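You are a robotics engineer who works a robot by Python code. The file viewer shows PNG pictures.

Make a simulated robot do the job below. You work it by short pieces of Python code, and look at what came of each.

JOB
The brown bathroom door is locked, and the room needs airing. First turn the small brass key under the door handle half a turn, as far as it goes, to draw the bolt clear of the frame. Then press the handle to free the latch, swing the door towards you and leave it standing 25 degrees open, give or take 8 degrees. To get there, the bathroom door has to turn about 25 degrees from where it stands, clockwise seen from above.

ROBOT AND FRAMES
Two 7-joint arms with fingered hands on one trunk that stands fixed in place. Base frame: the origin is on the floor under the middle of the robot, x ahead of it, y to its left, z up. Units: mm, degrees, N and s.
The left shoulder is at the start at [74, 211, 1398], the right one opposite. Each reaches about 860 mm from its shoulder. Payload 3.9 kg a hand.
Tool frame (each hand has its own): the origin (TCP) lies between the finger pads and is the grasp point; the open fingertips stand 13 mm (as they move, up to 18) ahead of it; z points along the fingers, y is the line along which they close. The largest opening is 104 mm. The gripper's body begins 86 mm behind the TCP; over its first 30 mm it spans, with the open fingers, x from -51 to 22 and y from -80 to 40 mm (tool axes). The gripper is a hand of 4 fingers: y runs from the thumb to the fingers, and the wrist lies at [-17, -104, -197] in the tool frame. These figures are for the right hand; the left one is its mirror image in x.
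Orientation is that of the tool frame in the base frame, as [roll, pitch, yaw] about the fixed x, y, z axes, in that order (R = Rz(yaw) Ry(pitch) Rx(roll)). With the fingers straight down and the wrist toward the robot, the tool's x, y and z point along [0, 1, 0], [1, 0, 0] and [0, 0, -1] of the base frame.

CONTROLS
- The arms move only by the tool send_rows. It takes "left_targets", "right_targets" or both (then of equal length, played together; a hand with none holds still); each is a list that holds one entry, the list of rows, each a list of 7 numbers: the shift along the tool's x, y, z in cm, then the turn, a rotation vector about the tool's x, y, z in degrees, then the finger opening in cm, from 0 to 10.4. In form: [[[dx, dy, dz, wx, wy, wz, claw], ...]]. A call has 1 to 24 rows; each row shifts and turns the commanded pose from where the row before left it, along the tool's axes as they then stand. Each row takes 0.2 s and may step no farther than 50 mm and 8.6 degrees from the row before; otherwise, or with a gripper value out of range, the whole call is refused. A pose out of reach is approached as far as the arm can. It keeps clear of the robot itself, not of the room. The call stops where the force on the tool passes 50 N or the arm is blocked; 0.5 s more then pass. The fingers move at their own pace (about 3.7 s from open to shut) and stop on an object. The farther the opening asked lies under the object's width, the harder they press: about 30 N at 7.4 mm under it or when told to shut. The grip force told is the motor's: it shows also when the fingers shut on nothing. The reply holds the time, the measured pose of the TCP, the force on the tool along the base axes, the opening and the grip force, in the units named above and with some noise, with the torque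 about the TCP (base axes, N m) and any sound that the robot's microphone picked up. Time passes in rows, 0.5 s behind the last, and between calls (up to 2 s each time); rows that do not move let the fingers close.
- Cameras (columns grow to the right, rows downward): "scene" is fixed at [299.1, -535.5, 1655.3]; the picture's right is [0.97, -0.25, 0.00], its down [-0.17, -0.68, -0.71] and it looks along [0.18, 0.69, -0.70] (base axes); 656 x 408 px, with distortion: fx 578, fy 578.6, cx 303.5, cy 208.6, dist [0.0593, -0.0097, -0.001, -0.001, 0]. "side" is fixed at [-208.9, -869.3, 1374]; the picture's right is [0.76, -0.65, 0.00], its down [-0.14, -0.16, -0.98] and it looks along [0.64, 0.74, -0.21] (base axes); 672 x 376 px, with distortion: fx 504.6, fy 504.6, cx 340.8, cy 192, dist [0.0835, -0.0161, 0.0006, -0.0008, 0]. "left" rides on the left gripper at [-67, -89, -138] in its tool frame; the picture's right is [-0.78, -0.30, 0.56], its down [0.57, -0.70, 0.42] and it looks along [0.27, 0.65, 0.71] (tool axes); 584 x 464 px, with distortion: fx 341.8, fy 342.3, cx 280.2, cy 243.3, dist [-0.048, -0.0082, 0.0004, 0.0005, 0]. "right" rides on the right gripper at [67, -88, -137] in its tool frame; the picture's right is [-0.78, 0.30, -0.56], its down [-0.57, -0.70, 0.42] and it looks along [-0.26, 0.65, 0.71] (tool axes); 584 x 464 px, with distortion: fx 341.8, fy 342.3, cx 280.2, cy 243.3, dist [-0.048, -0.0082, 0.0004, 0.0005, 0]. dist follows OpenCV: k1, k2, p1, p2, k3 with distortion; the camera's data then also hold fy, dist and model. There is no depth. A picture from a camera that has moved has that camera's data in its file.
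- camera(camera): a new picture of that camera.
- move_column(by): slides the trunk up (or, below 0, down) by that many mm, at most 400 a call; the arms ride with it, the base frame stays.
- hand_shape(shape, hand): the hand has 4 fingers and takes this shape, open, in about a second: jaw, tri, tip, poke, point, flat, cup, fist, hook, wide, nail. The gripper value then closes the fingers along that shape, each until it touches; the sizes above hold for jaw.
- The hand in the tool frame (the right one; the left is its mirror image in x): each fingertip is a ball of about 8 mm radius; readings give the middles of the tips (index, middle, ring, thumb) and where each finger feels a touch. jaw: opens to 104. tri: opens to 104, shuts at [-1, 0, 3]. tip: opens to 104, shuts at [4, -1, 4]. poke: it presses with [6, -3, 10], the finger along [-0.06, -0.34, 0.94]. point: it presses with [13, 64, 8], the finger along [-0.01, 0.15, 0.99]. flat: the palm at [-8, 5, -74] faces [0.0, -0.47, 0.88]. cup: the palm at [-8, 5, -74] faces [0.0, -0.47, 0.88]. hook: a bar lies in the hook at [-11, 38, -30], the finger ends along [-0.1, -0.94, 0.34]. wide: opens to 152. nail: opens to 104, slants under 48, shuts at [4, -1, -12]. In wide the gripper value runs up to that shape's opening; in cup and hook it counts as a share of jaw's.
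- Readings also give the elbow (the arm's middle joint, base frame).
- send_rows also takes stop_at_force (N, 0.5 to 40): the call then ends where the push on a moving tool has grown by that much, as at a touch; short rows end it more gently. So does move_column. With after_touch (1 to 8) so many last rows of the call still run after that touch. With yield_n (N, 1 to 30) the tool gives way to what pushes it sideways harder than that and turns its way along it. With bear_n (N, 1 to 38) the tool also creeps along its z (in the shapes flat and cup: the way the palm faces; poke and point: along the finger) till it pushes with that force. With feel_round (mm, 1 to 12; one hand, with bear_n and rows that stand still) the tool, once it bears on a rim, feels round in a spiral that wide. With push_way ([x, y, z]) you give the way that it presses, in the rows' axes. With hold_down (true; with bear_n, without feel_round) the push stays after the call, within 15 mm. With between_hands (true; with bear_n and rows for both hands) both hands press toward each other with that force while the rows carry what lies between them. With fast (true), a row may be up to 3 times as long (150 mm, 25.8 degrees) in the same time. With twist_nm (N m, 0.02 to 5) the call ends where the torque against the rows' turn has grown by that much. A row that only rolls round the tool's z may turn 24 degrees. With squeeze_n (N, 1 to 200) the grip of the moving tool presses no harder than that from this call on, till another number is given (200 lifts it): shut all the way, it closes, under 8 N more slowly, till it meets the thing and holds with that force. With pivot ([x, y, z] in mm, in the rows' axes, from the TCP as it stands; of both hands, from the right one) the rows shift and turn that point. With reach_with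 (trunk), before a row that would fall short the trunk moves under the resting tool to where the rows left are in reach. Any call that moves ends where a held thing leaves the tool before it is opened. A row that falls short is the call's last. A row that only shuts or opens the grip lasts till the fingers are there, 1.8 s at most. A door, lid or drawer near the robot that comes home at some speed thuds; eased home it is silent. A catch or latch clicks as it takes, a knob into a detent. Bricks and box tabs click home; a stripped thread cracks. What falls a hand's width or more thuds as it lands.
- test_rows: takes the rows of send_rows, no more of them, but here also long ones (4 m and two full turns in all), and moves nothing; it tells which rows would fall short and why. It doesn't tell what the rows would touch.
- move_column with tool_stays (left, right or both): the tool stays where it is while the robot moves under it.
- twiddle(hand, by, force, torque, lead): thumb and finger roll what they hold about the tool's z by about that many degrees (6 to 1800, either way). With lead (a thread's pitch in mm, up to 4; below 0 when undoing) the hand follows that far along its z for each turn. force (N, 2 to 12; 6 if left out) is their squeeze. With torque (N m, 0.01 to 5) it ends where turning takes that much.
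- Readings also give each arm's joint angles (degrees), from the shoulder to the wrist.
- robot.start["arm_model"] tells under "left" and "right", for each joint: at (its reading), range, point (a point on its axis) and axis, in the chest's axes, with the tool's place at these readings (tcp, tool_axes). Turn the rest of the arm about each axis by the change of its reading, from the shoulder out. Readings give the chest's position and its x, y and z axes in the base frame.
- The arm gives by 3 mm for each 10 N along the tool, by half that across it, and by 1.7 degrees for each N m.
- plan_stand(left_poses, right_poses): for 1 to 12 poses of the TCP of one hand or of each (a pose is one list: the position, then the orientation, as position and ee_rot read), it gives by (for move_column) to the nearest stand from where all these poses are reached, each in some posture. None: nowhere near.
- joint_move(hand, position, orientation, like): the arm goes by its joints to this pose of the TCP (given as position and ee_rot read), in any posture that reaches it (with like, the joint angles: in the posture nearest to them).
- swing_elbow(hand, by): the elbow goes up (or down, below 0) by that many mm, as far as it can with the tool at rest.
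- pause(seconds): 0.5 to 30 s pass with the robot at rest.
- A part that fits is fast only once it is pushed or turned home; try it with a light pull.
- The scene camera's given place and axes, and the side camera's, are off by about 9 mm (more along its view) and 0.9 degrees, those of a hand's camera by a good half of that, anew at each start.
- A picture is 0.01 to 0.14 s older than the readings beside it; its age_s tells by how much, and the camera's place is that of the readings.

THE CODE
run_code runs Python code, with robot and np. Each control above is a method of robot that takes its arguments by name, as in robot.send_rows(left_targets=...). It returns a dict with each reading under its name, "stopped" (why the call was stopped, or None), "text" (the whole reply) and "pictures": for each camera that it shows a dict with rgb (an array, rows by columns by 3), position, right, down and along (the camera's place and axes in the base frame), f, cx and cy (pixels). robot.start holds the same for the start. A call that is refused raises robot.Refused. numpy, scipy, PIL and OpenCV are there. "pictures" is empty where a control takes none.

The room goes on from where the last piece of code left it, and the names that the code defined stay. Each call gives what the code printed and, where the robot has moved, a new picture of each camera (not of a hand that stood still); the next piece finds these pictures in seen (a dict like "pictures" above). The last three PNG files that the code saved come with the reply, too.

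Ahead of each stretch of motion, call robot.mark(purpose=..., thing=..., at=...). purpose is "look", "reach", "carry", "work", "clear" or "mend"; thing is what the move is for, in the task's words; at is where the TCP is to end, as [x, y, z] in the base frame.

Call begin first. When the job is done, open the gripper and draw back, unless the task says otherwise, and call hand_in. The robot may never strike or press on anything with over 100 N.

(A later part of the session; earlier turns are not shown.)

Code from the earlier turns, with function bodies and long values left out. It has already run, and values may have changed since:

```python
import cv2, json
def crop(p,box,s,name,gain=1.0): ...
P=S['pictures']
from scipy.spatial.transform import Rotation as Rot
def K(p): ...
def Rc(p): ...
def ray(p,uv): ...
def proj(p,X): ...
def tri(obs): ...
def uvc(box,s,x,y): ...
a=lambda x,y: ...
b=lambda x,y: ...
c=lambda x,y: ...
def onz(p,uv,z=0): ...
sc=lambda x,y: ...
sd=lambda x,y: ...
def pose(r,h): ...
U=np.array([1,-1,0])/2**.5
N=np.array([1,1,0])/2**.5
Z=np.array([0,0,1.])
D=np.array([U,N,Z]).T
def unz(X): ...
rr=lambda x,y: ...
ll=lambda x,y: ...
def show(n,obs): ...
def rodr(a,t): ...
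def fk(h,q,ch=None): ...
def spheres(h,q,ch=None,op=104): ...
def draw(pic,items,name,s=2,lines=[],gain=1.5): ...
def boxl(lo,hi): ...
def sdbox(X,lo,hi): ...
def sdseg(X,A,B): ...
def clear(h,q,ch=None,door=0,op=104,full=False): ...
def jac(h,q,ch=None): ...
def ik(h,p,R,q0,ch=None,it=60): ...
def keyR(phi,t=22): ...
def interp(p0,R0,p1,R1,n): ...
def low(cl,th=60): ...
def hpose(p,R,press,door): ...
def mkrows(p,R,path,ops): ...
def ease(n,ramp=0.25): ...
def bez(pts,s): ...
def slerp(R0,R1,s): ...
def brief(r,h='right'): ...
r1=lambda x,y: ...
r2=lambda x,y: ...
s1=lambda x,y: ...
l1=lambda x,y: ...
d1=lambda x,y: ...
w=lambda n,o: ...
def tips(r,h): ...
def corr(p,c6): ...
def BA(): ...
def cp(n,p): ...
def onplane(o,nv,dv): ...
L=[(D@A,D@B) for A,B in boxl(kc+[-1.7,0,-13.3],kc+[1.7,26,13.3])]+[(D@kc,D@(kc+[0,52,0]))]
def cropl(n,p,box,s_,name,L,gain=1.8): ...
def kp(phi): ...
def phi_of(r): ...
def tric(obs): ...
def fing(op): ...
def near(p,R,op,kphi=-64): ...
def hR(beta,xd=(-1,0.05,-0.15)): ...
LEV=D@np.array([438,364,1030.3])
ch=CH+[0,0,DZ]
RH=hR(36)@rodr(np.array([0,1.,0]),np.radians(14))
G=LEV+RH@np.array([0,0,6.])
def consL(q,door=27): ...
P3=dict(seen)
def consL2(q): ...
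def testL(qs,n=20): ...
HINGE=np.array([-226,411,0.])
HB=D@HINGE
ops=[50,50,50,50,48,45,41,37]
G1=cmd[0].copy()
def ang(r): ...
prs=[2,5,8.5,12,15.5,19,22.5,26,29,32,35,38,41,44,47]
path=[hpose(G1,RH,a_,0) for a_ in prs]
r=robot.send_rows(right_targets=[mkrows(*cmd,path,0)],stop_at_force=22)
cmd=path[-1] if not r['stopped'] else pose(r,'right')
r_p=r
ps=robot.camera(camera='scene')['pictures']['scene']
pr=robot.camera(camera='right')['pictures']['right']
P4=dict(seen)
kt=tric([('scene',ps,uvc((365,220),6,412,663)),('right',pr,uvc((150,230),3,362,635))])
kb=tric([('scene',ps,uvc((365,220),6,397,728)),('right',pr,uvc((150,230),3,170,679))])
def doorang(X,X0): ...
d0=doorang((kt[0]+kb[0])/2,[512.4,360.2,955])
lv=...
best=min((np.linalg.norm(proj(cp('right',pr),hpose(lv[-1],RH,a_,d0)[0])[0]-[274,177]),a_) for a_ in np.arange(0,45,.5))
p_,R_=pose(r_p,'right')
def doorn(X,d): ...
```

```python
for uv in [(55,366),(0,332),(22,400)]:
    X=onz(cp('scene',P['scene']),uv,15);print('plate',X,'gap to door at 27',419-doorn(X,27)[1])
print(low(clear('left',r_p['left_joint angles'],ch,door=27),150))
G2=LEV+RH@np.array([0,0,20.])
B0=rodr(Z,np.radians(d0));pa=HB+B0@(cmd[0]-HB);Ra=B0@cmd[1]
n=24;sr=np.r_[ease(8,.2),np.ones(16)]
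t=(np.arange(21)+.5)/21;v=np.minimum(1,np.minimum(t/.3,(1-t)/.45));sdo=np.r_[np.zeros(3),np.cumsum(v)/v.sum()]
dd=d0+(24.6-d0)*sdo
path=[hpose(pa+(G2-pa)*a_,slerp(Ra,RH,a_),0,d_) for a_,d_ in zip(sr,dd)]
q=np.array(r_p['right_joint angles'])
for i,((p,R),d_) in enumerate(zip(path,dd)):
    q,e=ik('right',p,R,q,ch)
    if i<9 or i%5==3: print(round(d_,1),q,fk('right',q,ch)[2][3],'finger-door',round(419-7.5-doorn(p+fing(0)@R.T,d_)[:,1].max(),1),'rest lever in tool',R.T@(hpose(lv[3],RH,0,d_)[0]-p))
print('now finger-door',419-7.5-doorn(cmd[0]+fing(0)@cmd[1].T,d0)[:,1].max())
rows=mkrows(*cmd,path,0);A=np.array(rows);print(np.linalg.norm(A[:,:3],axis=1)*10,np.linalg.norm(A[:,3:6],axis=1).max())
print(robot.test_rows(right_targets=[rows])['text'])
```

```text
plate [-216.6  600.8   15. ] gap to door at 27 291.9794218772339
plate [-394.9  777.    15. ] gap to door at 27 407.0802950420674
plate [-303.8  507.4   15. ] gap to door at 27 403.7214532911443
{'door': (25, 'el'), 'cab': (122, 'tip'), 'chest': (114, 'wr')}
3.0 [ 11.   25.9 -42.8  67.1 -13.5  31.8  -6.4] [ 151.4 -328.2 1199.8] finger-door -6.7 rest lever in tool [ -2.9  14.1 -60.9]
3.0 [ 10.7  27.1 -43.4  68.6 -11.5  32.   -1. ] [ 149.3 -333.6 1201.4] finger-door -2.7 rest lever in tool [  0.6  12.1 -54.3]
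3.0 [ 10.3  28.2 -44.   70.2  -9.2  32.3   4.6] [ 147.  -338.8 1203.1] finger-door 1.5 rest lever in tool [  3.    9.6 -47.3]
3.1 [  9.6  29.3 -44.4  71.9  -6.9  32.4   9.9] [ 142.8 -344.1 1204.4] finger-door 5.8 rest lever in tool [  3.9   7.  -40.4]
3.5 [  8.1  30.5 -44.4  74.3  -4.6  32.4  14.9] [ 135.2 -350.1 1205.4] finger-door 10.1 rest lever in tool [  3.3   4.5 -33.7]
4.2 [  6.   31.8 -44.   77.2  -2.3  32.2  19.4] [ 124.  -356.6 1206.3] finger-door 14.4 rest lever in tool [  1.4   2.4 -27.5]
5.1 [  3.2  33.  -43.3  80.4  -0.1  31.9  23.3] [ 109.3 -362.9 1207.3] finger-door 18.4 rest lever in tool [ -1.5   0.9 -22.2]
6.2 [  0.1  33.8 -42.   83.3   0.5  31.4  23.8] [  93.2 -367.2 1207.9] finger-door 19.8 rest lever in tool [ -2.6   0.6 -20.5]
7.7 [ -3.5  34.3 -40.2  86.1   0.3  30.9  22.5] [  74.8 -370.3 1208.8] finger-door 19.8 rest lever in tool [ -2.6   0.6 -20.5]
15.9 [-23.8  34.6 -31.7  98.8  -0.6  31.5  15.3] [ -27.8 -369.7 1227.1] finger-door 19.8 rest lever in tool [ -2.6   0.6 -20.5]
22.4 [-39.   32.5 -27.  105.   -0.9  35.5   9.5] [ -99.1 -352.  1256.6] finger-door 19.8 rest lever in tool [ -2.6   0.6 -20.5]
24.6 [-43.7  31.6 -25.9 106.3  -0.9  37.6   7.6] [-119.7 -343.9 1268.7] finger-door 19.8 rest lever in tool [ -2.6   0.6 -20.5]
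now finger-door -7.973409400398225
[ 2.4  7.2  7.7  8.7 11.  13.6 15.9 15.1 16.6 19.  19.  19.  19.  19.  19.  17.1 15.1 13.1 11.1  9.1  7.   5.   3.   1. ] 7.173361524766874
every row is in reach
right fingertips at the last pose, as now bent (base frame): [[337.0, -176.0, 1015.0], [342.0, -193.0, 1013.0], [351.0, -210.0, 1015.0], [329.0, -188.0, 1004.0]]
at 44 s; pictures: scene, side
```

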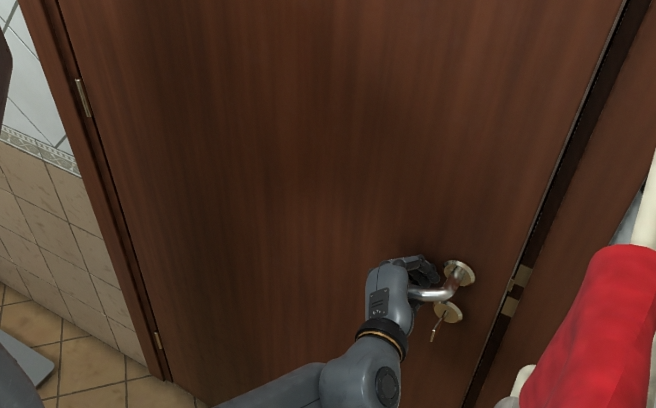

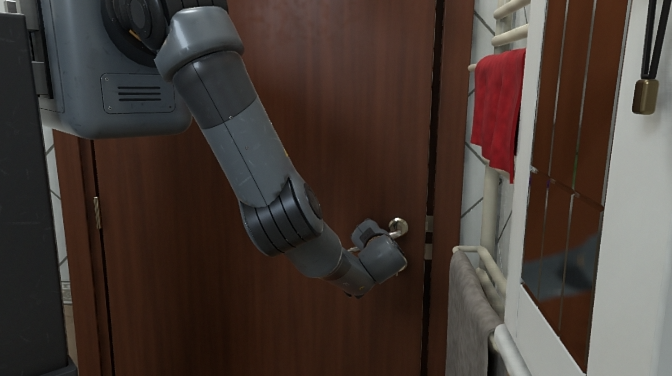

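```python
robot.mark(purpose='work',thing='bathroom door',at=[float(x) for x in path[-1][0]])
r=robot.send_rows(right_targets=[rows]);brief(r);print(ang(r))
cmd=path[-1] if not r['stopped'] else pose(r,'right');r_o=r
print(r['left_joint angles'],r['left_elbow'],r['left_contact_force'])
pr=robot.camera(camera='right')['pictures']['right'];crop(pr,(150,200,450,464),3,'b.png',2)
```

```text
stopped: None t 49.7
  right_position [352.4, -179.2, 1010.8]
  right_ee_rot [127.0, 0.2, 119.8]
  right_contact_force [32.4, 11.8, -4.0]
  right_torque [-0.11, 0.59, -0.02]
  right_grip_width 1.0
  right_finger_force 30.3
  right_shape jaw
  right_fingertips [[8.1, 8.7, 3.6], [-10.7, 4.6, 3.4], [-29.3, 1.3, -0.6], [-1.1, 0.8, -2.5]]
  right_touch [[10.4, 16.3, -18.7], None, [-31.0, 16.1, -27.0], [0.4, -3.2, -22.0]]
  right_joint angles [-40.6, 32.0, -26.2, 104.5, -0.5, 36.8, 8.6]
  right_elbow [-105.8, -350.6, 1257.7]
  right joints allow a turn about the tool's z of [60.0, -200.0]
  trunk travel left (down, up) [-912.0, 28.0]
  chest position [8.9, 1.7, 1459.2]
  unz [ 375.9  122.5 1010.8] F unz [14.6 31.3 -4. ] T unz [-0.49, 0.34, -0.02]
(np.float64(0.0), np.float64(23.7))
[165.3, 22.1, -92.1, 81.8, -86.6, 2.4, -75.8] [149.9, 122.7, 1766.4] [-0.5, -0.9, -1.4]
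at 50 s; pictures: scene, right, left, side, b.png
```

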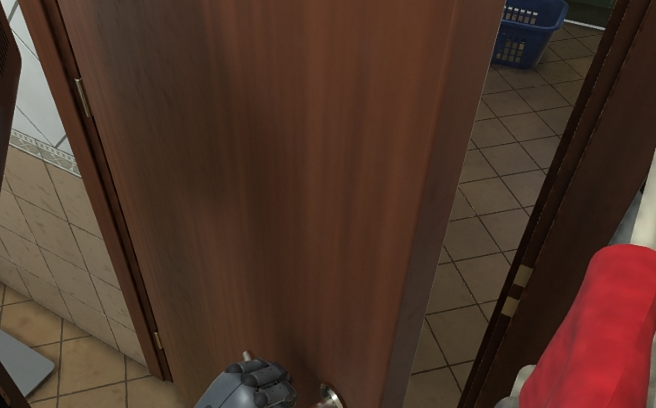

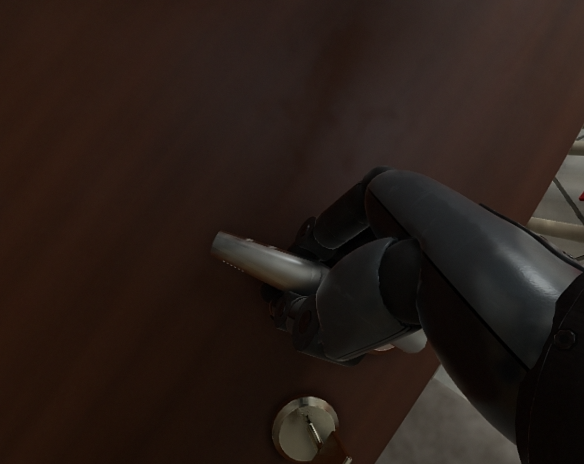

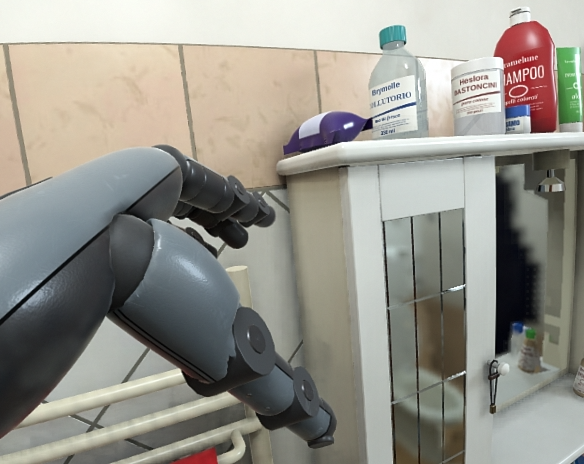

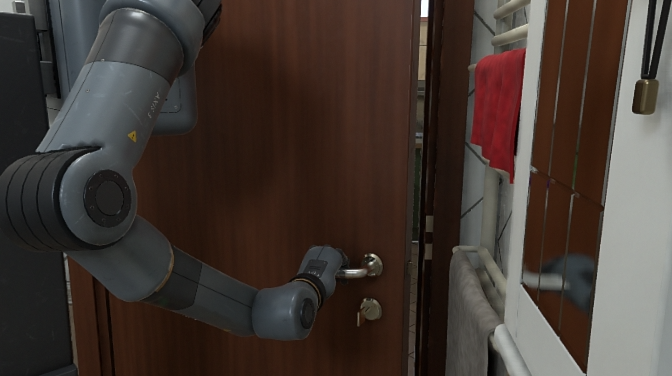

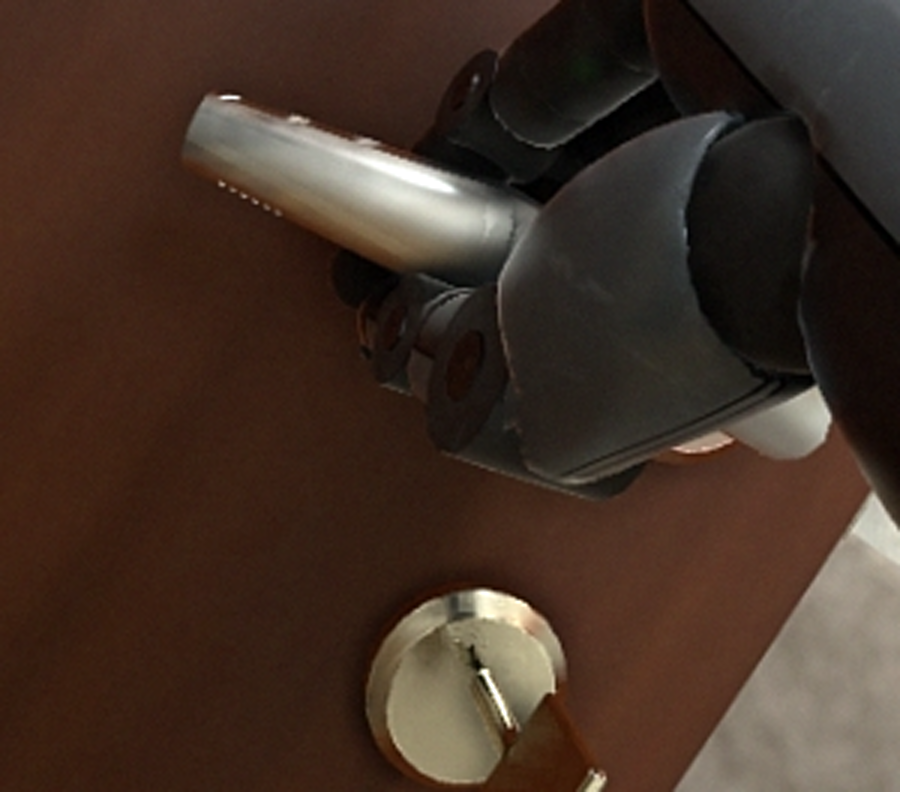

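```python
P5=dict(seen)
print(r_o['chest axes'],r_p['chest axes'],r_o['left_position'],r_p['left_position'])
kr=tric([('right',pr,uvc((150,200),3,470,697)),('side',P5['side'],(369.5,309))]);print(kr,doorang(kr[0],[512,412.3,950.6]))
for nm,pic,uvs in [('start',P['left'],[(511,461),(545,443),(583,425)]),('raised',P3['left'],[(511,461),(545,444),(583,427)])]:
    for z in (0,30,100,300): print(nm,z,[onz(cp('left',pic),uv,z)[:2] for uv in uvs])
crop(P['left'],(440,380,584,464),6,'a.png',1.6);crop(P3['left'],(440,380,584,464),6,'b.png',1.6)
crop(P5['side'],(280,220,440,376),6,'c.png',1.8)
for d_ in (20,21,22,23,24): print(d_,[(hpose(D@[u_,419,0],RH,0,d_)[0][:2]).round() for u_ in (0,100,200,300)])
```

```text
[[1.0, 0.001, -0.0069], [-0.001, 1.0, -0.0015], [0.0069, 0.0015, 1.0]] [[1.0, 0.0002, 0.0007], [-0.0002, 1.0, -0.0008], [-0.0007, 0.0008, 1.0]] [179.5, -428.5, 1661.8] [166.3, -431.7, 1662.7]
(array([451.8, 120.9, 953.2]), array([1.1, 1.1])) 23.269385533645252
start 0 [array([220.9, 116.7]), array([225.4,   5. ]), array([ 223.4, -112.2])]
start 30 [array([221.9, 114.7]), array([226.3,   5.4]), array([ 224.3, -109.1])]
start 100 [array([224.3, 110. ]), array([228.4,   6.4]), array([ 226.5, -102.1])]
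start 300 [array([230.9,  96.5]), array([234.4,   9.4]), array([232.8, -81.8])]
raised 0 [array([218.5, 126.4]), array([220.8,   8.2]), array([ 216.2, -115.7])]
raised 30 [array([219.5, 124.4]), array([221.7,   8.5]), array([ 217.3, -112.8])]
raised 100 [array([221.8, 119.5]), array([223.9,   9.4]), array([ 219.7, -106. ])]
raised 300 [array([228.3, 105.8]), array([230.1,  11.8]), array([226.5, -86.6])]
20 [array([234., 249.]), array([276., 158.]), array([318.,  68.]), array([360., -23.])]
21 [array([230., 247.]), array([271., 156.]), array([311.,  65.]), array([352., -27.])]
22 [array([226., 246.]), array([266., 153.]), array([305.,  61.]), array([344., -31.])]
23 [array([223., 244.]), array([260., 151.]), array([298.,  58.]), array([335., -34.])]
24 [array([219., 242.]), array([255., 149.]), array([291.,  56.]), array([327., -38.])]
at 50 s; pictures: a.png, b.png, c.png
```

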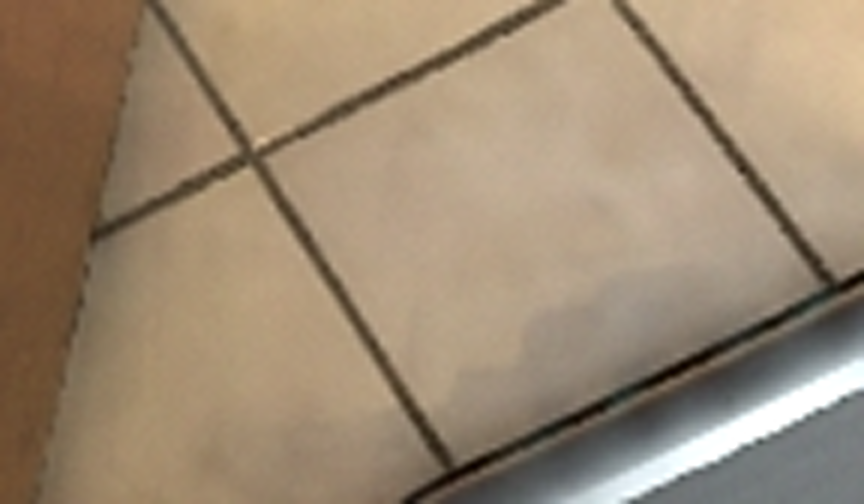

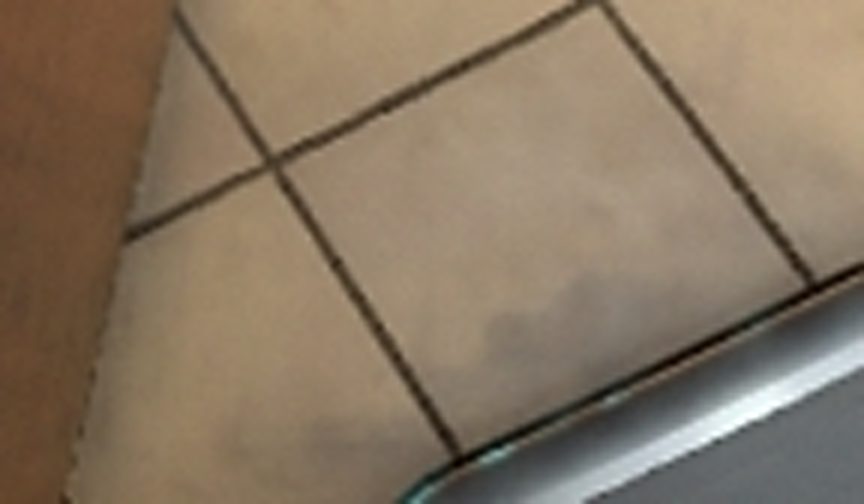

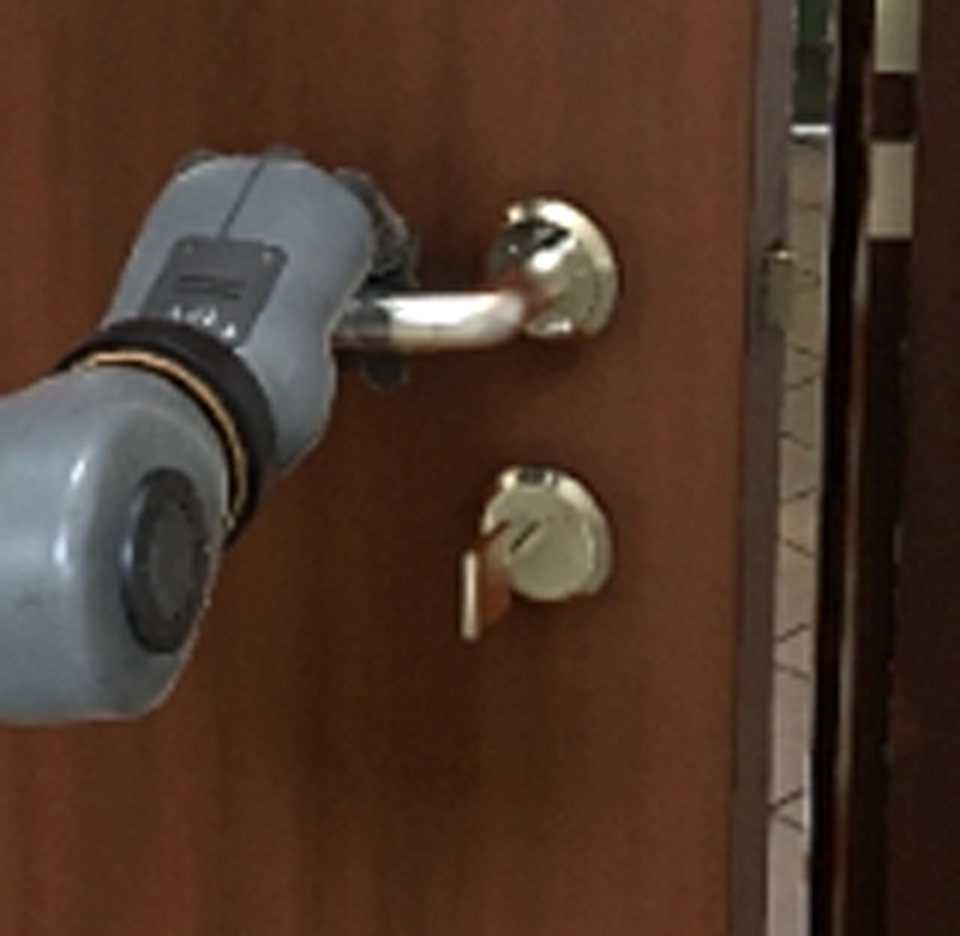

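```python
dd=[23.9,23.3,22.85,22.45,22.05,21.7,21.4,21.2,21.1]
path=[hpose(G2,RH,0,d_) for d_ in dd]
robot.mark(purpose='mend',thing='bathroom door',at=[float(x) for x in path[-1][0]])
r=robot.send_rows(right_targets=[mkrows(*cmd,path,0)]);brief(r);print(ang(r))
cmd=path[-1] if not r['stopped'] else pose(r,'right');r_b=r
print(r['left_joint angles'],r['left_elbow'],r['left_contact_force'])
pr=robot.camera(camera='right')['pictures']['right'];crop(pr,(150,200,450,464),3,'b.png',2)
pd=robot.camera(camera='side')['pictures']['side'];crop(pd,(280,220,440,376),6,'c.png',1.8)
```

```text
stopped: None t 51.8
  right_position [372.5, -171.9, 1012.5]
  right_ee_rot [125.7, 0.3, 123.1]
  right_contact_force [-0.3, 0.0, -1.5]
  right_torque [0.12, -0.09, -0.07]
  right_grip_width 1.0
  right_finger_force 30.2
  right_shape jaw
  right_fingertips [[6.7, 7.1, 2.5], [-11.1, 3.8, 2.9], [-29.1, -2.1, -2.0], [-0.6, 1.0, -0.9]]
  right_touch [[9.7, 13.8, -19.6], None, None, [0.3, -3.3, -23.0]]
  right_joint angles [-34.5, 33.5, -28.0, 101.5, -0.5, 36.4, 11.0]
  right_elbow [-77.7, -359.3, 1247.2]
  right joints allow a turn about the tool's z of [60.0, -210.0]
  trunk travel left (down, up) [-912.0, 28.0]
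  chest position [0.3, -1.5, 1459.2]
  unz [ 384.9  141.8 1012.5] F unz [-0.2 -0.2 -1.5] T unz [0.15, 0.02, -0.07]
(np.float64(-0.1), np.float64(20.4))
[165.7, 22.1, -92.5, 81.9, -86.8, 2.2, -75.2] [147.5, 122.7, 1766.9] [1.1, 0.1, -0.1]
at 52 s; pictures: scene, right, left, side, b.png, c.png
```

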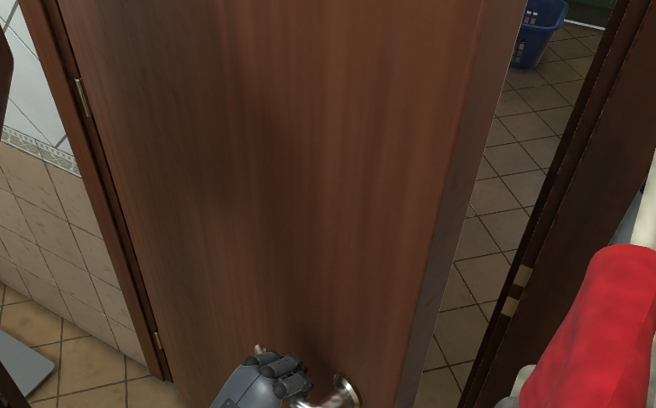

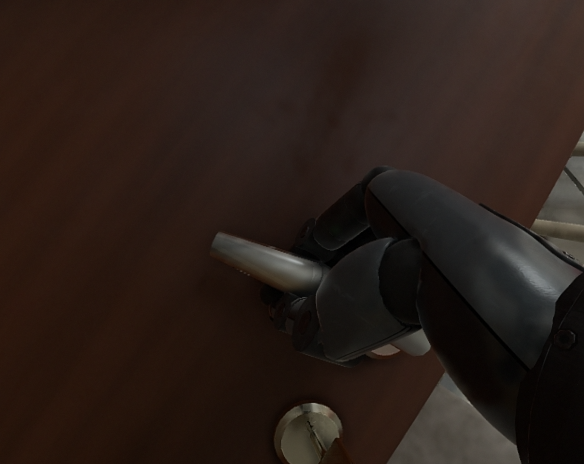

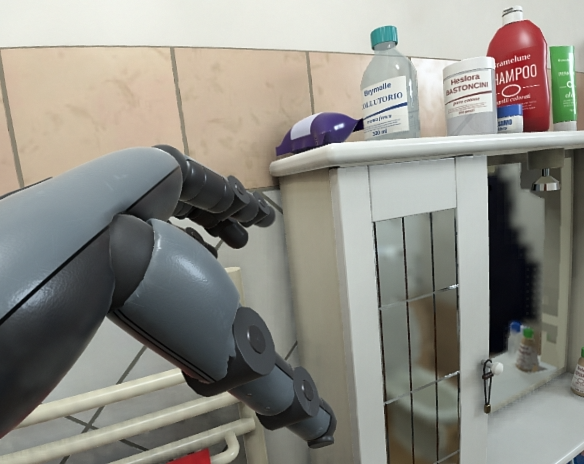

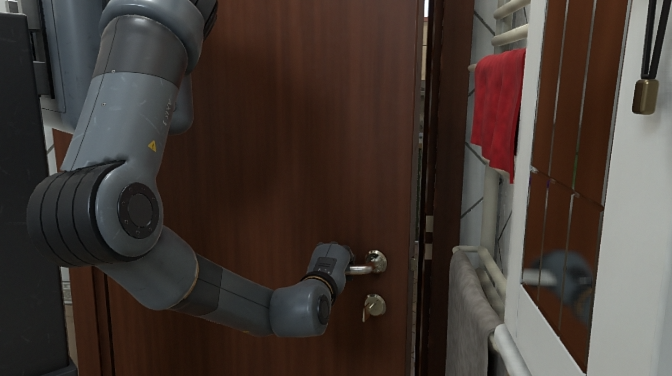

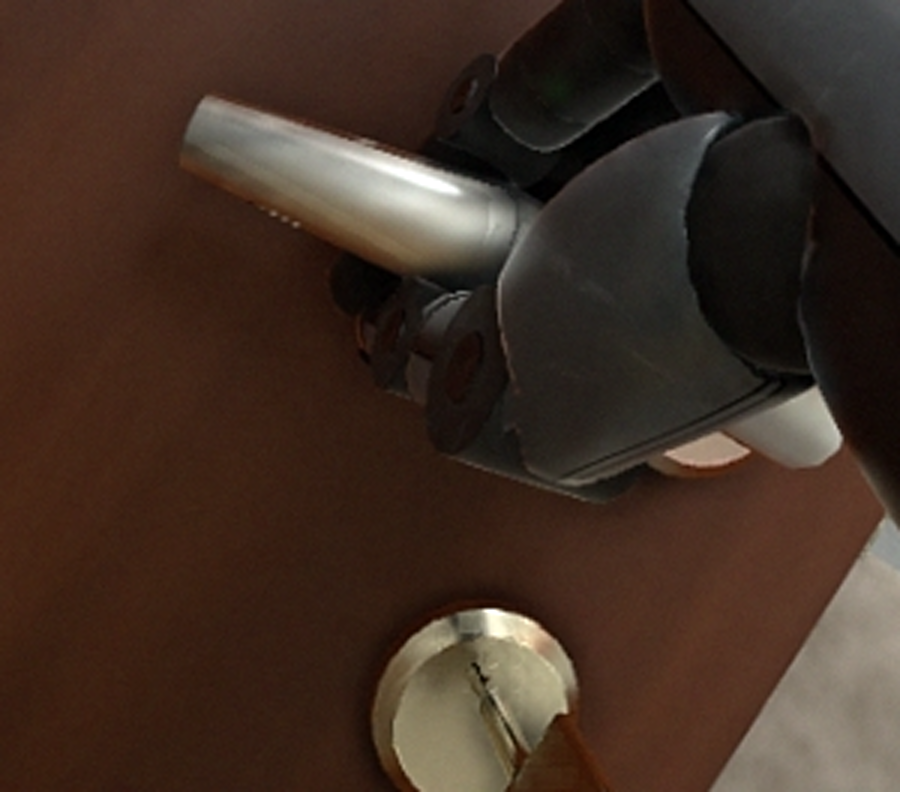

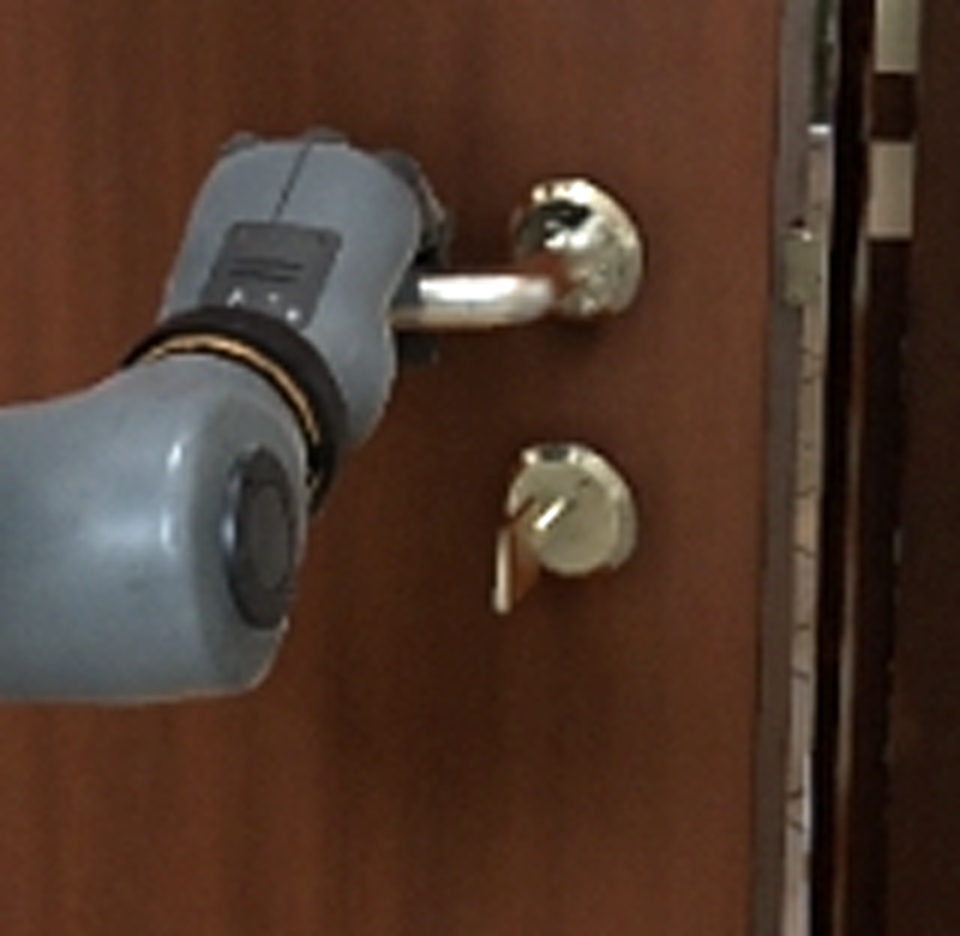

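```python
kr=tric([('right',pr,uvc((150,200),3,478,720)),('side',pd,uvc((280,220),6,567,517))]);dn=doorang(kr[0],[512,412.3,950.6]);print(kr,dn)
p_,R_=pose(r_b,'right');print('rest lever in tool',np.array([R_.T@(hpose(x,RH,0,dn)[0]-p_) for x in lv]))
pe,Re=cmd;nd=rodr(Z,np.radians(-dn))@N;ud=rodr(Z,np.radians(-dn))@U
xl=rodr(Z,np.radians(-dn))@hR(36)[:,2]
END=pe-115*nd+50*ud+25*Z
n=14;t=(np.arange(n)+.5)/n;v=np.minimum(1,np.minimum(t/.45,(1-t)/.25));ss=np.cumsum(v)/v.sum()
path=[(bez([pe,pe-65*xl+3*Re[:,1],pe-95*nd+10*ud+35*Z,END],s_),Re) for s_ in ss]
ops=np.minimum(60,36+4*np.arange(1,n+1));q=np.array(r_b['right_joint angles']);Bn=rodr(Z,np.radians(dn))
for (p,R),o in zip([cmd]+path,np.r_[36,ops]):
    q,e=ik('right',p,R,q,ch);pq,Rq_=HB+Bn@(p-HB),Bn@R
    print(o,'lever',near(pq,Rq_,o,0)[1],'door',round(419-7.5-((pq+fing(o)@Rq_.T)@N).max(),1),q,fk('right',q,ch)[2][3])
rows=[[0,0,0,0,0,0,3.6]]+mkrows(*cmd,path,ops)
print(robot.test_rows(right_targets=[rows])['text'])
```

```text
(array([460.3, 138.2, 952.5]), array([0.6, 0.6])) 21.77834264556709
rest lever in tool [[-67.2   5.4 -37.9]
 [-45.6   1.  -39.2]
 [-22.7   0.9 -34.9]
 [  4.5   1.7 -29.5]
 [ 28.    1.9 -18.9]
 [ 51.6   1.8  -9.9]]
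36 lever 12.0 door 1.1 [-36.   33.  -27.7 104.   -0.9  34.5  10.7] [ -85.7 -356.5 1249.6]
40 lever 12.9 door 1.2 [-36.3  33.1 -27.6 104.3  -0.9  34.5  10.7] [ -87.  -356.8 1250.7]
44 lever 13.2 door 4.0 [-37.2  33.5 -27.4 105.1  -1.1  34.5  10.7] [ -90.7 -357.6 1253.9]
48 lever 11.9 door 9.4 [-38.6  34.  -27.  106.4  -1.2  34.7  10.7] [ -96.5 -359.  1259.1]
52 lever 11.2 door 17.2 [-40.5  34.8 -26.5 108.   -1.4  35.1  10.8] [-104.  -360.9 1266.4]
56 lever 15.6 door 27.2 [-42.7  35.7 -25.7 109.6  -1.5  35.8  10.9] [-112.3 -363.3 1275.4]
60 lever 20.4 door 39.3 [-45.2  36.8 -24.8 111.   -1.5  37.   11. ] [-120.8 -366.3 1285.8]
60 lever 22.8 door 53.6 [-47.5  38.1 -23.7 111.9  -1.4  38.6  11.2] [-128.3 -369.7 1296.5]
60 lever 27.4 door 66.8 [-49.4  39.3 -22.6 112.1  -1.1  40.4  11.5] [-133.5 -373.2 1305.7]
60 lever 32.7 door 79.0 [-50.7  40.4 -21.5 111.7  -0.7  42.4  11.9] [-136.7 -376.9 1313.3]
60 lever 38.1 door 89.8 [-51.6  41.5 -20.5 110.8  -0.1  44.4  12.4] [-137.9 -380.9 1319.1]
60 lever 43.4 door 99.3 [-52.   42.5 -19.6 109.5   0.5  46.4  13.1] [-137.3 -385.2 1323.2]
60 lever 47.7 door 105.1 [-51.9  43.2 -19.  108.3   1.   47.8  13.6] [-135.9 -388.4 1325. ]
60 lever 50.6 door 108.1 [-51.8  43.7 -18.6 107.5   1.4  48.6  13.9] [-134.6 -390.5 1325.7]
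60 lever 51.7 door 109.1 [-51.7  43.8 -18.5 107.2   1.5  48.9  14.1] [-134.1 -391.2 1325.9]
every row is in reach
right fingertips at the last pose, as now bent (base frame): [[289.0, -255.0, 1040.0], [297.0, -271.0, 1038.0], [301.0, -290.0, 1036.0], [287.0, -265.0, 1038.0]]
at 52 s; pictures: scene, side
```

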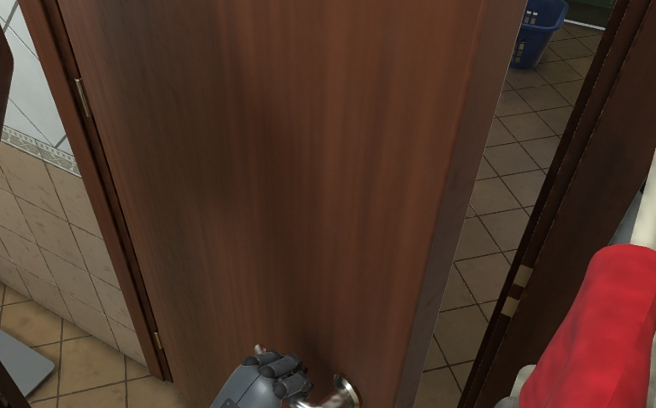

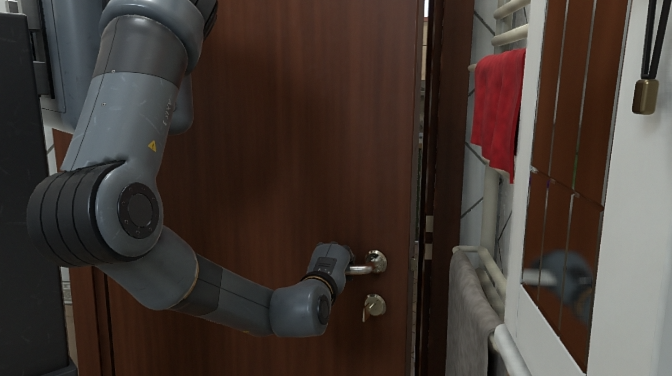

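```python
END=pe-135*nd+55*ud+20*Z
n=16;t=(np.arange(n)+.5)/n;v=np.minimum(1,np.minimum(t/.45,(1-t)/.25));ss=np.cumsum(v)/v.sum()
path=[(bez([pe,pe-70*xl+2*Re[:,1],pe-105*nd+10*ud+35*Z,END],s_),Re) for s_ in ss]
ops=np.minimum(90,20+5*np.arange(1,n+1));chk=[]
for (p,R),o in zip([cmd]+path,np.r_[20,ops]):
    pq,Rq_=HB+Bn@(p-HB),Bn@R;chk.append((near(pq,Rq_,o,0)[1],419-7.5-((pq+fing(o)@Rq_.T)@N).max()))
print(np.array(chk).T)
if np.min(chk)>4:
    robot.mark(purpose='clear',thing='door handle',at=[float(x) for x in END])
    r=robot.send_rows(right_targets=[[[0,0,0,0,0,0,2.0]]+mkrows(*cmd,path,ops)]);brief(r)
    cmd=path[-1] if not r['stopped'] else pose(r,'right');r_e=r
```

```text
[[  5.9   7.2   7.7   7.8   6.2   8.9  14.9  18.4  24.5  31.4  38.4  44.9  51.1  56.9  61.4  64.4  65.4]
 [  5.8   5.4   7.3  11.3  17.5  25.7  35.8  47.6  60.3  72.3  83.7  94.2 103.9 111.4 115.9 119.2 120.3]]
stopped: None t 57.1
  right_position [269.5, -275.7, 1031.7]
  right_ee_rot [126.1, 0.4, 123.2]
  right_contact_force [-0.2, 0.2, -0.1]
  right_torque [-0.01, -0.02, 0.01]
  right_grip_width 90.0
  right_finger_force 0.1
  right_shape jaw
  right_fingertips [[12.7, 51.3, 3.9], [-10.8, 52.5, 3.2], [-33.7, 52.4, 0.6], [0.3, -54.0, 2.7]]
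  right_joint angles [-51.2, 45.0, -18.6, 102.7, 1.9, 53.8, 14.3]
  right_elbow [-134.1, -397.1, 1326.2]
  right joints allow a turn about the tool's z of [70.0, -200.0]
  trunk travel left (down, up) [-912.0, 28.0]
  chest position [-0.2, -1.1, 1459.2]
  unz [ 385.5   -4.4 1031.7] F unz [-0.3  0.  -0.1] T unz [0.01, -0.02, 0.01]
at 57 s; pictures: scene, right, side
```

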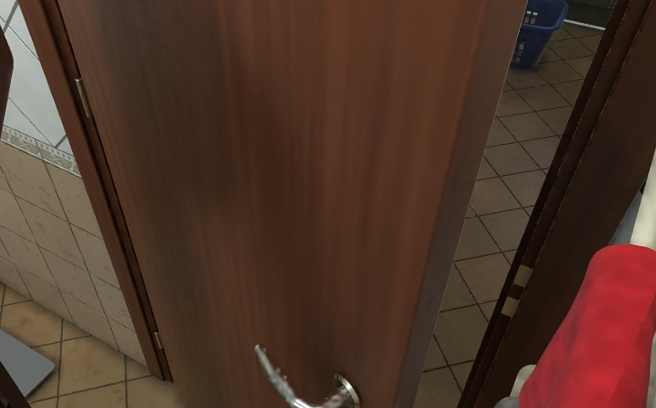

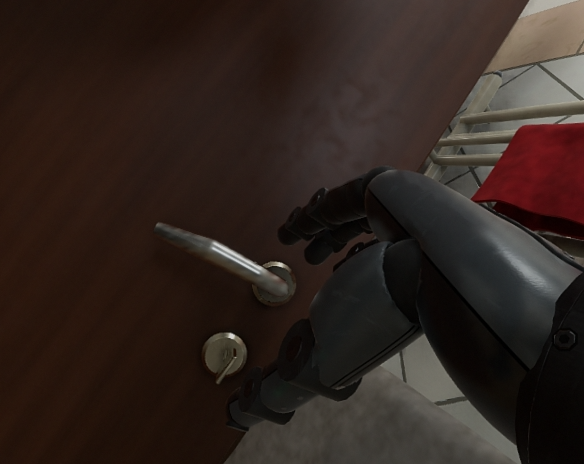

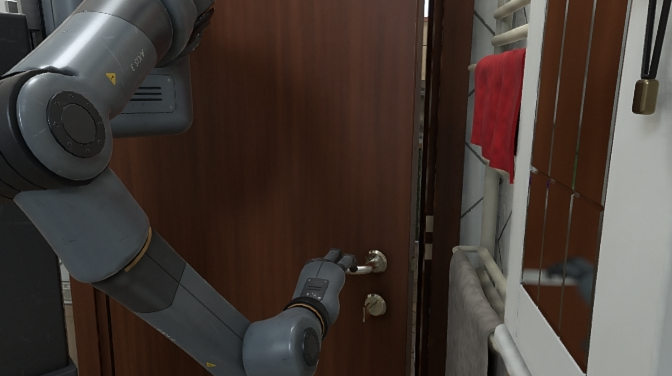

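```python
P6=dict(seen)
robot.pause(seconds=2)
P7={k:robot.camera(camera=k)['pictures'][k] for k in ['scene','side','right']}
g=lambda p,b:cv2.cvtColor(p['rgb'][b[1]:b[3],b[0]:b[2]],cv2.COLOR_RGB2GRAY).astype(np.float32)
print('drift px',cv2.phaseCorrelate(g(P6['scene'],(240,328,368,408)),g(P7['scene'],(240,328,368,408))))
kr=tric([('right',P7['right'],(225,355)),('side',P7['side'],uvc((280,220),6,567,517))]);print('key rose',kr,doorang(kr[0],[512,412.3,950.6]))
ht=tric([('right',P7['right'],(156,229)),('scene',P7['scene'],(258,347))]);print('lever tip',ht,doorang(ht[0],[391,372,1019]))
Lk=[(hpose(A,RH,0,21.7)[0],hpose(B,RH,0,21.7)[0]) for A,B in L]
cropl('right',P7['right'],(185,320,265,400),10,'a.png',Lk)
```

```text
drift px ((-0.015668376006587437, 0.007682130927292974), 0.9902967983856797)
key rose (array([460.5, 135.7, 953.3]), array([1., 1.])) 21.953120478691385
lever tip (array([ 334.9,  151.8, 1017.8]), array([2., 2.])) 21.184556634724412
at 59 s; pictures: scene, side, a.png
```

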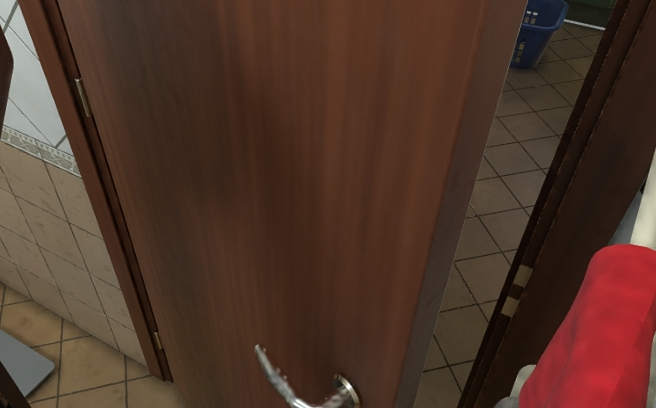

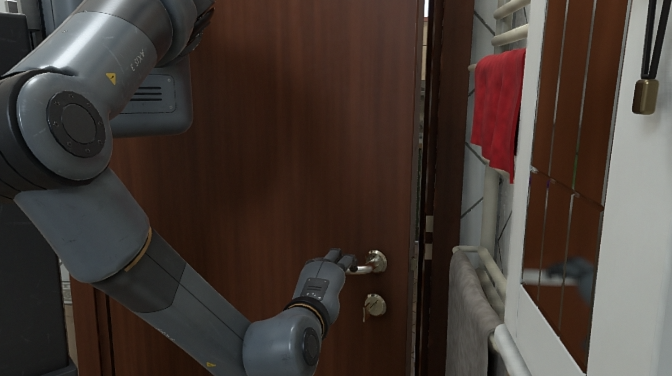

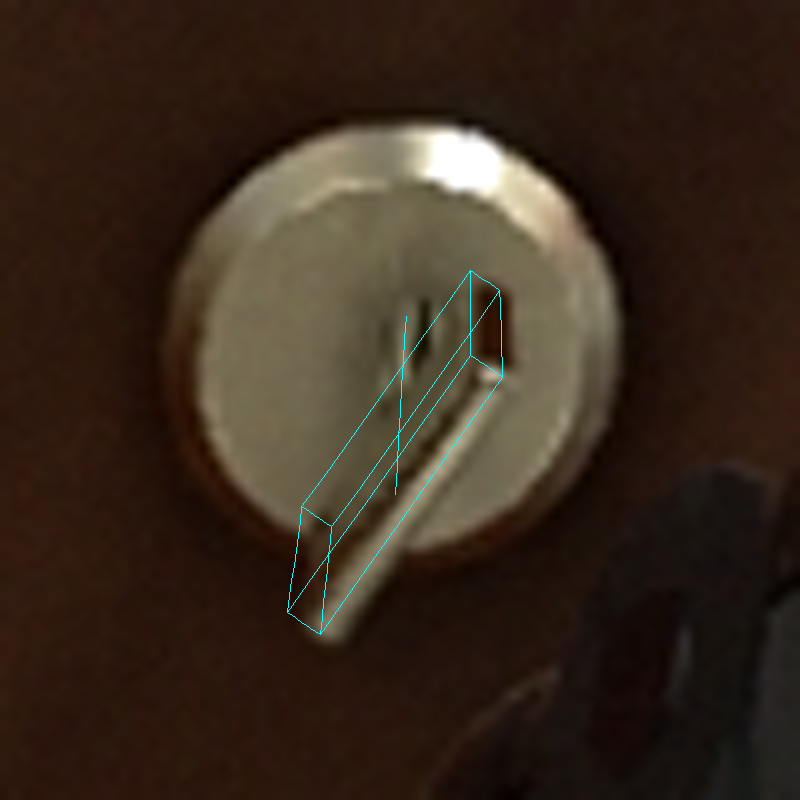

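Request:
hand_in()

```text
Handed in.
```

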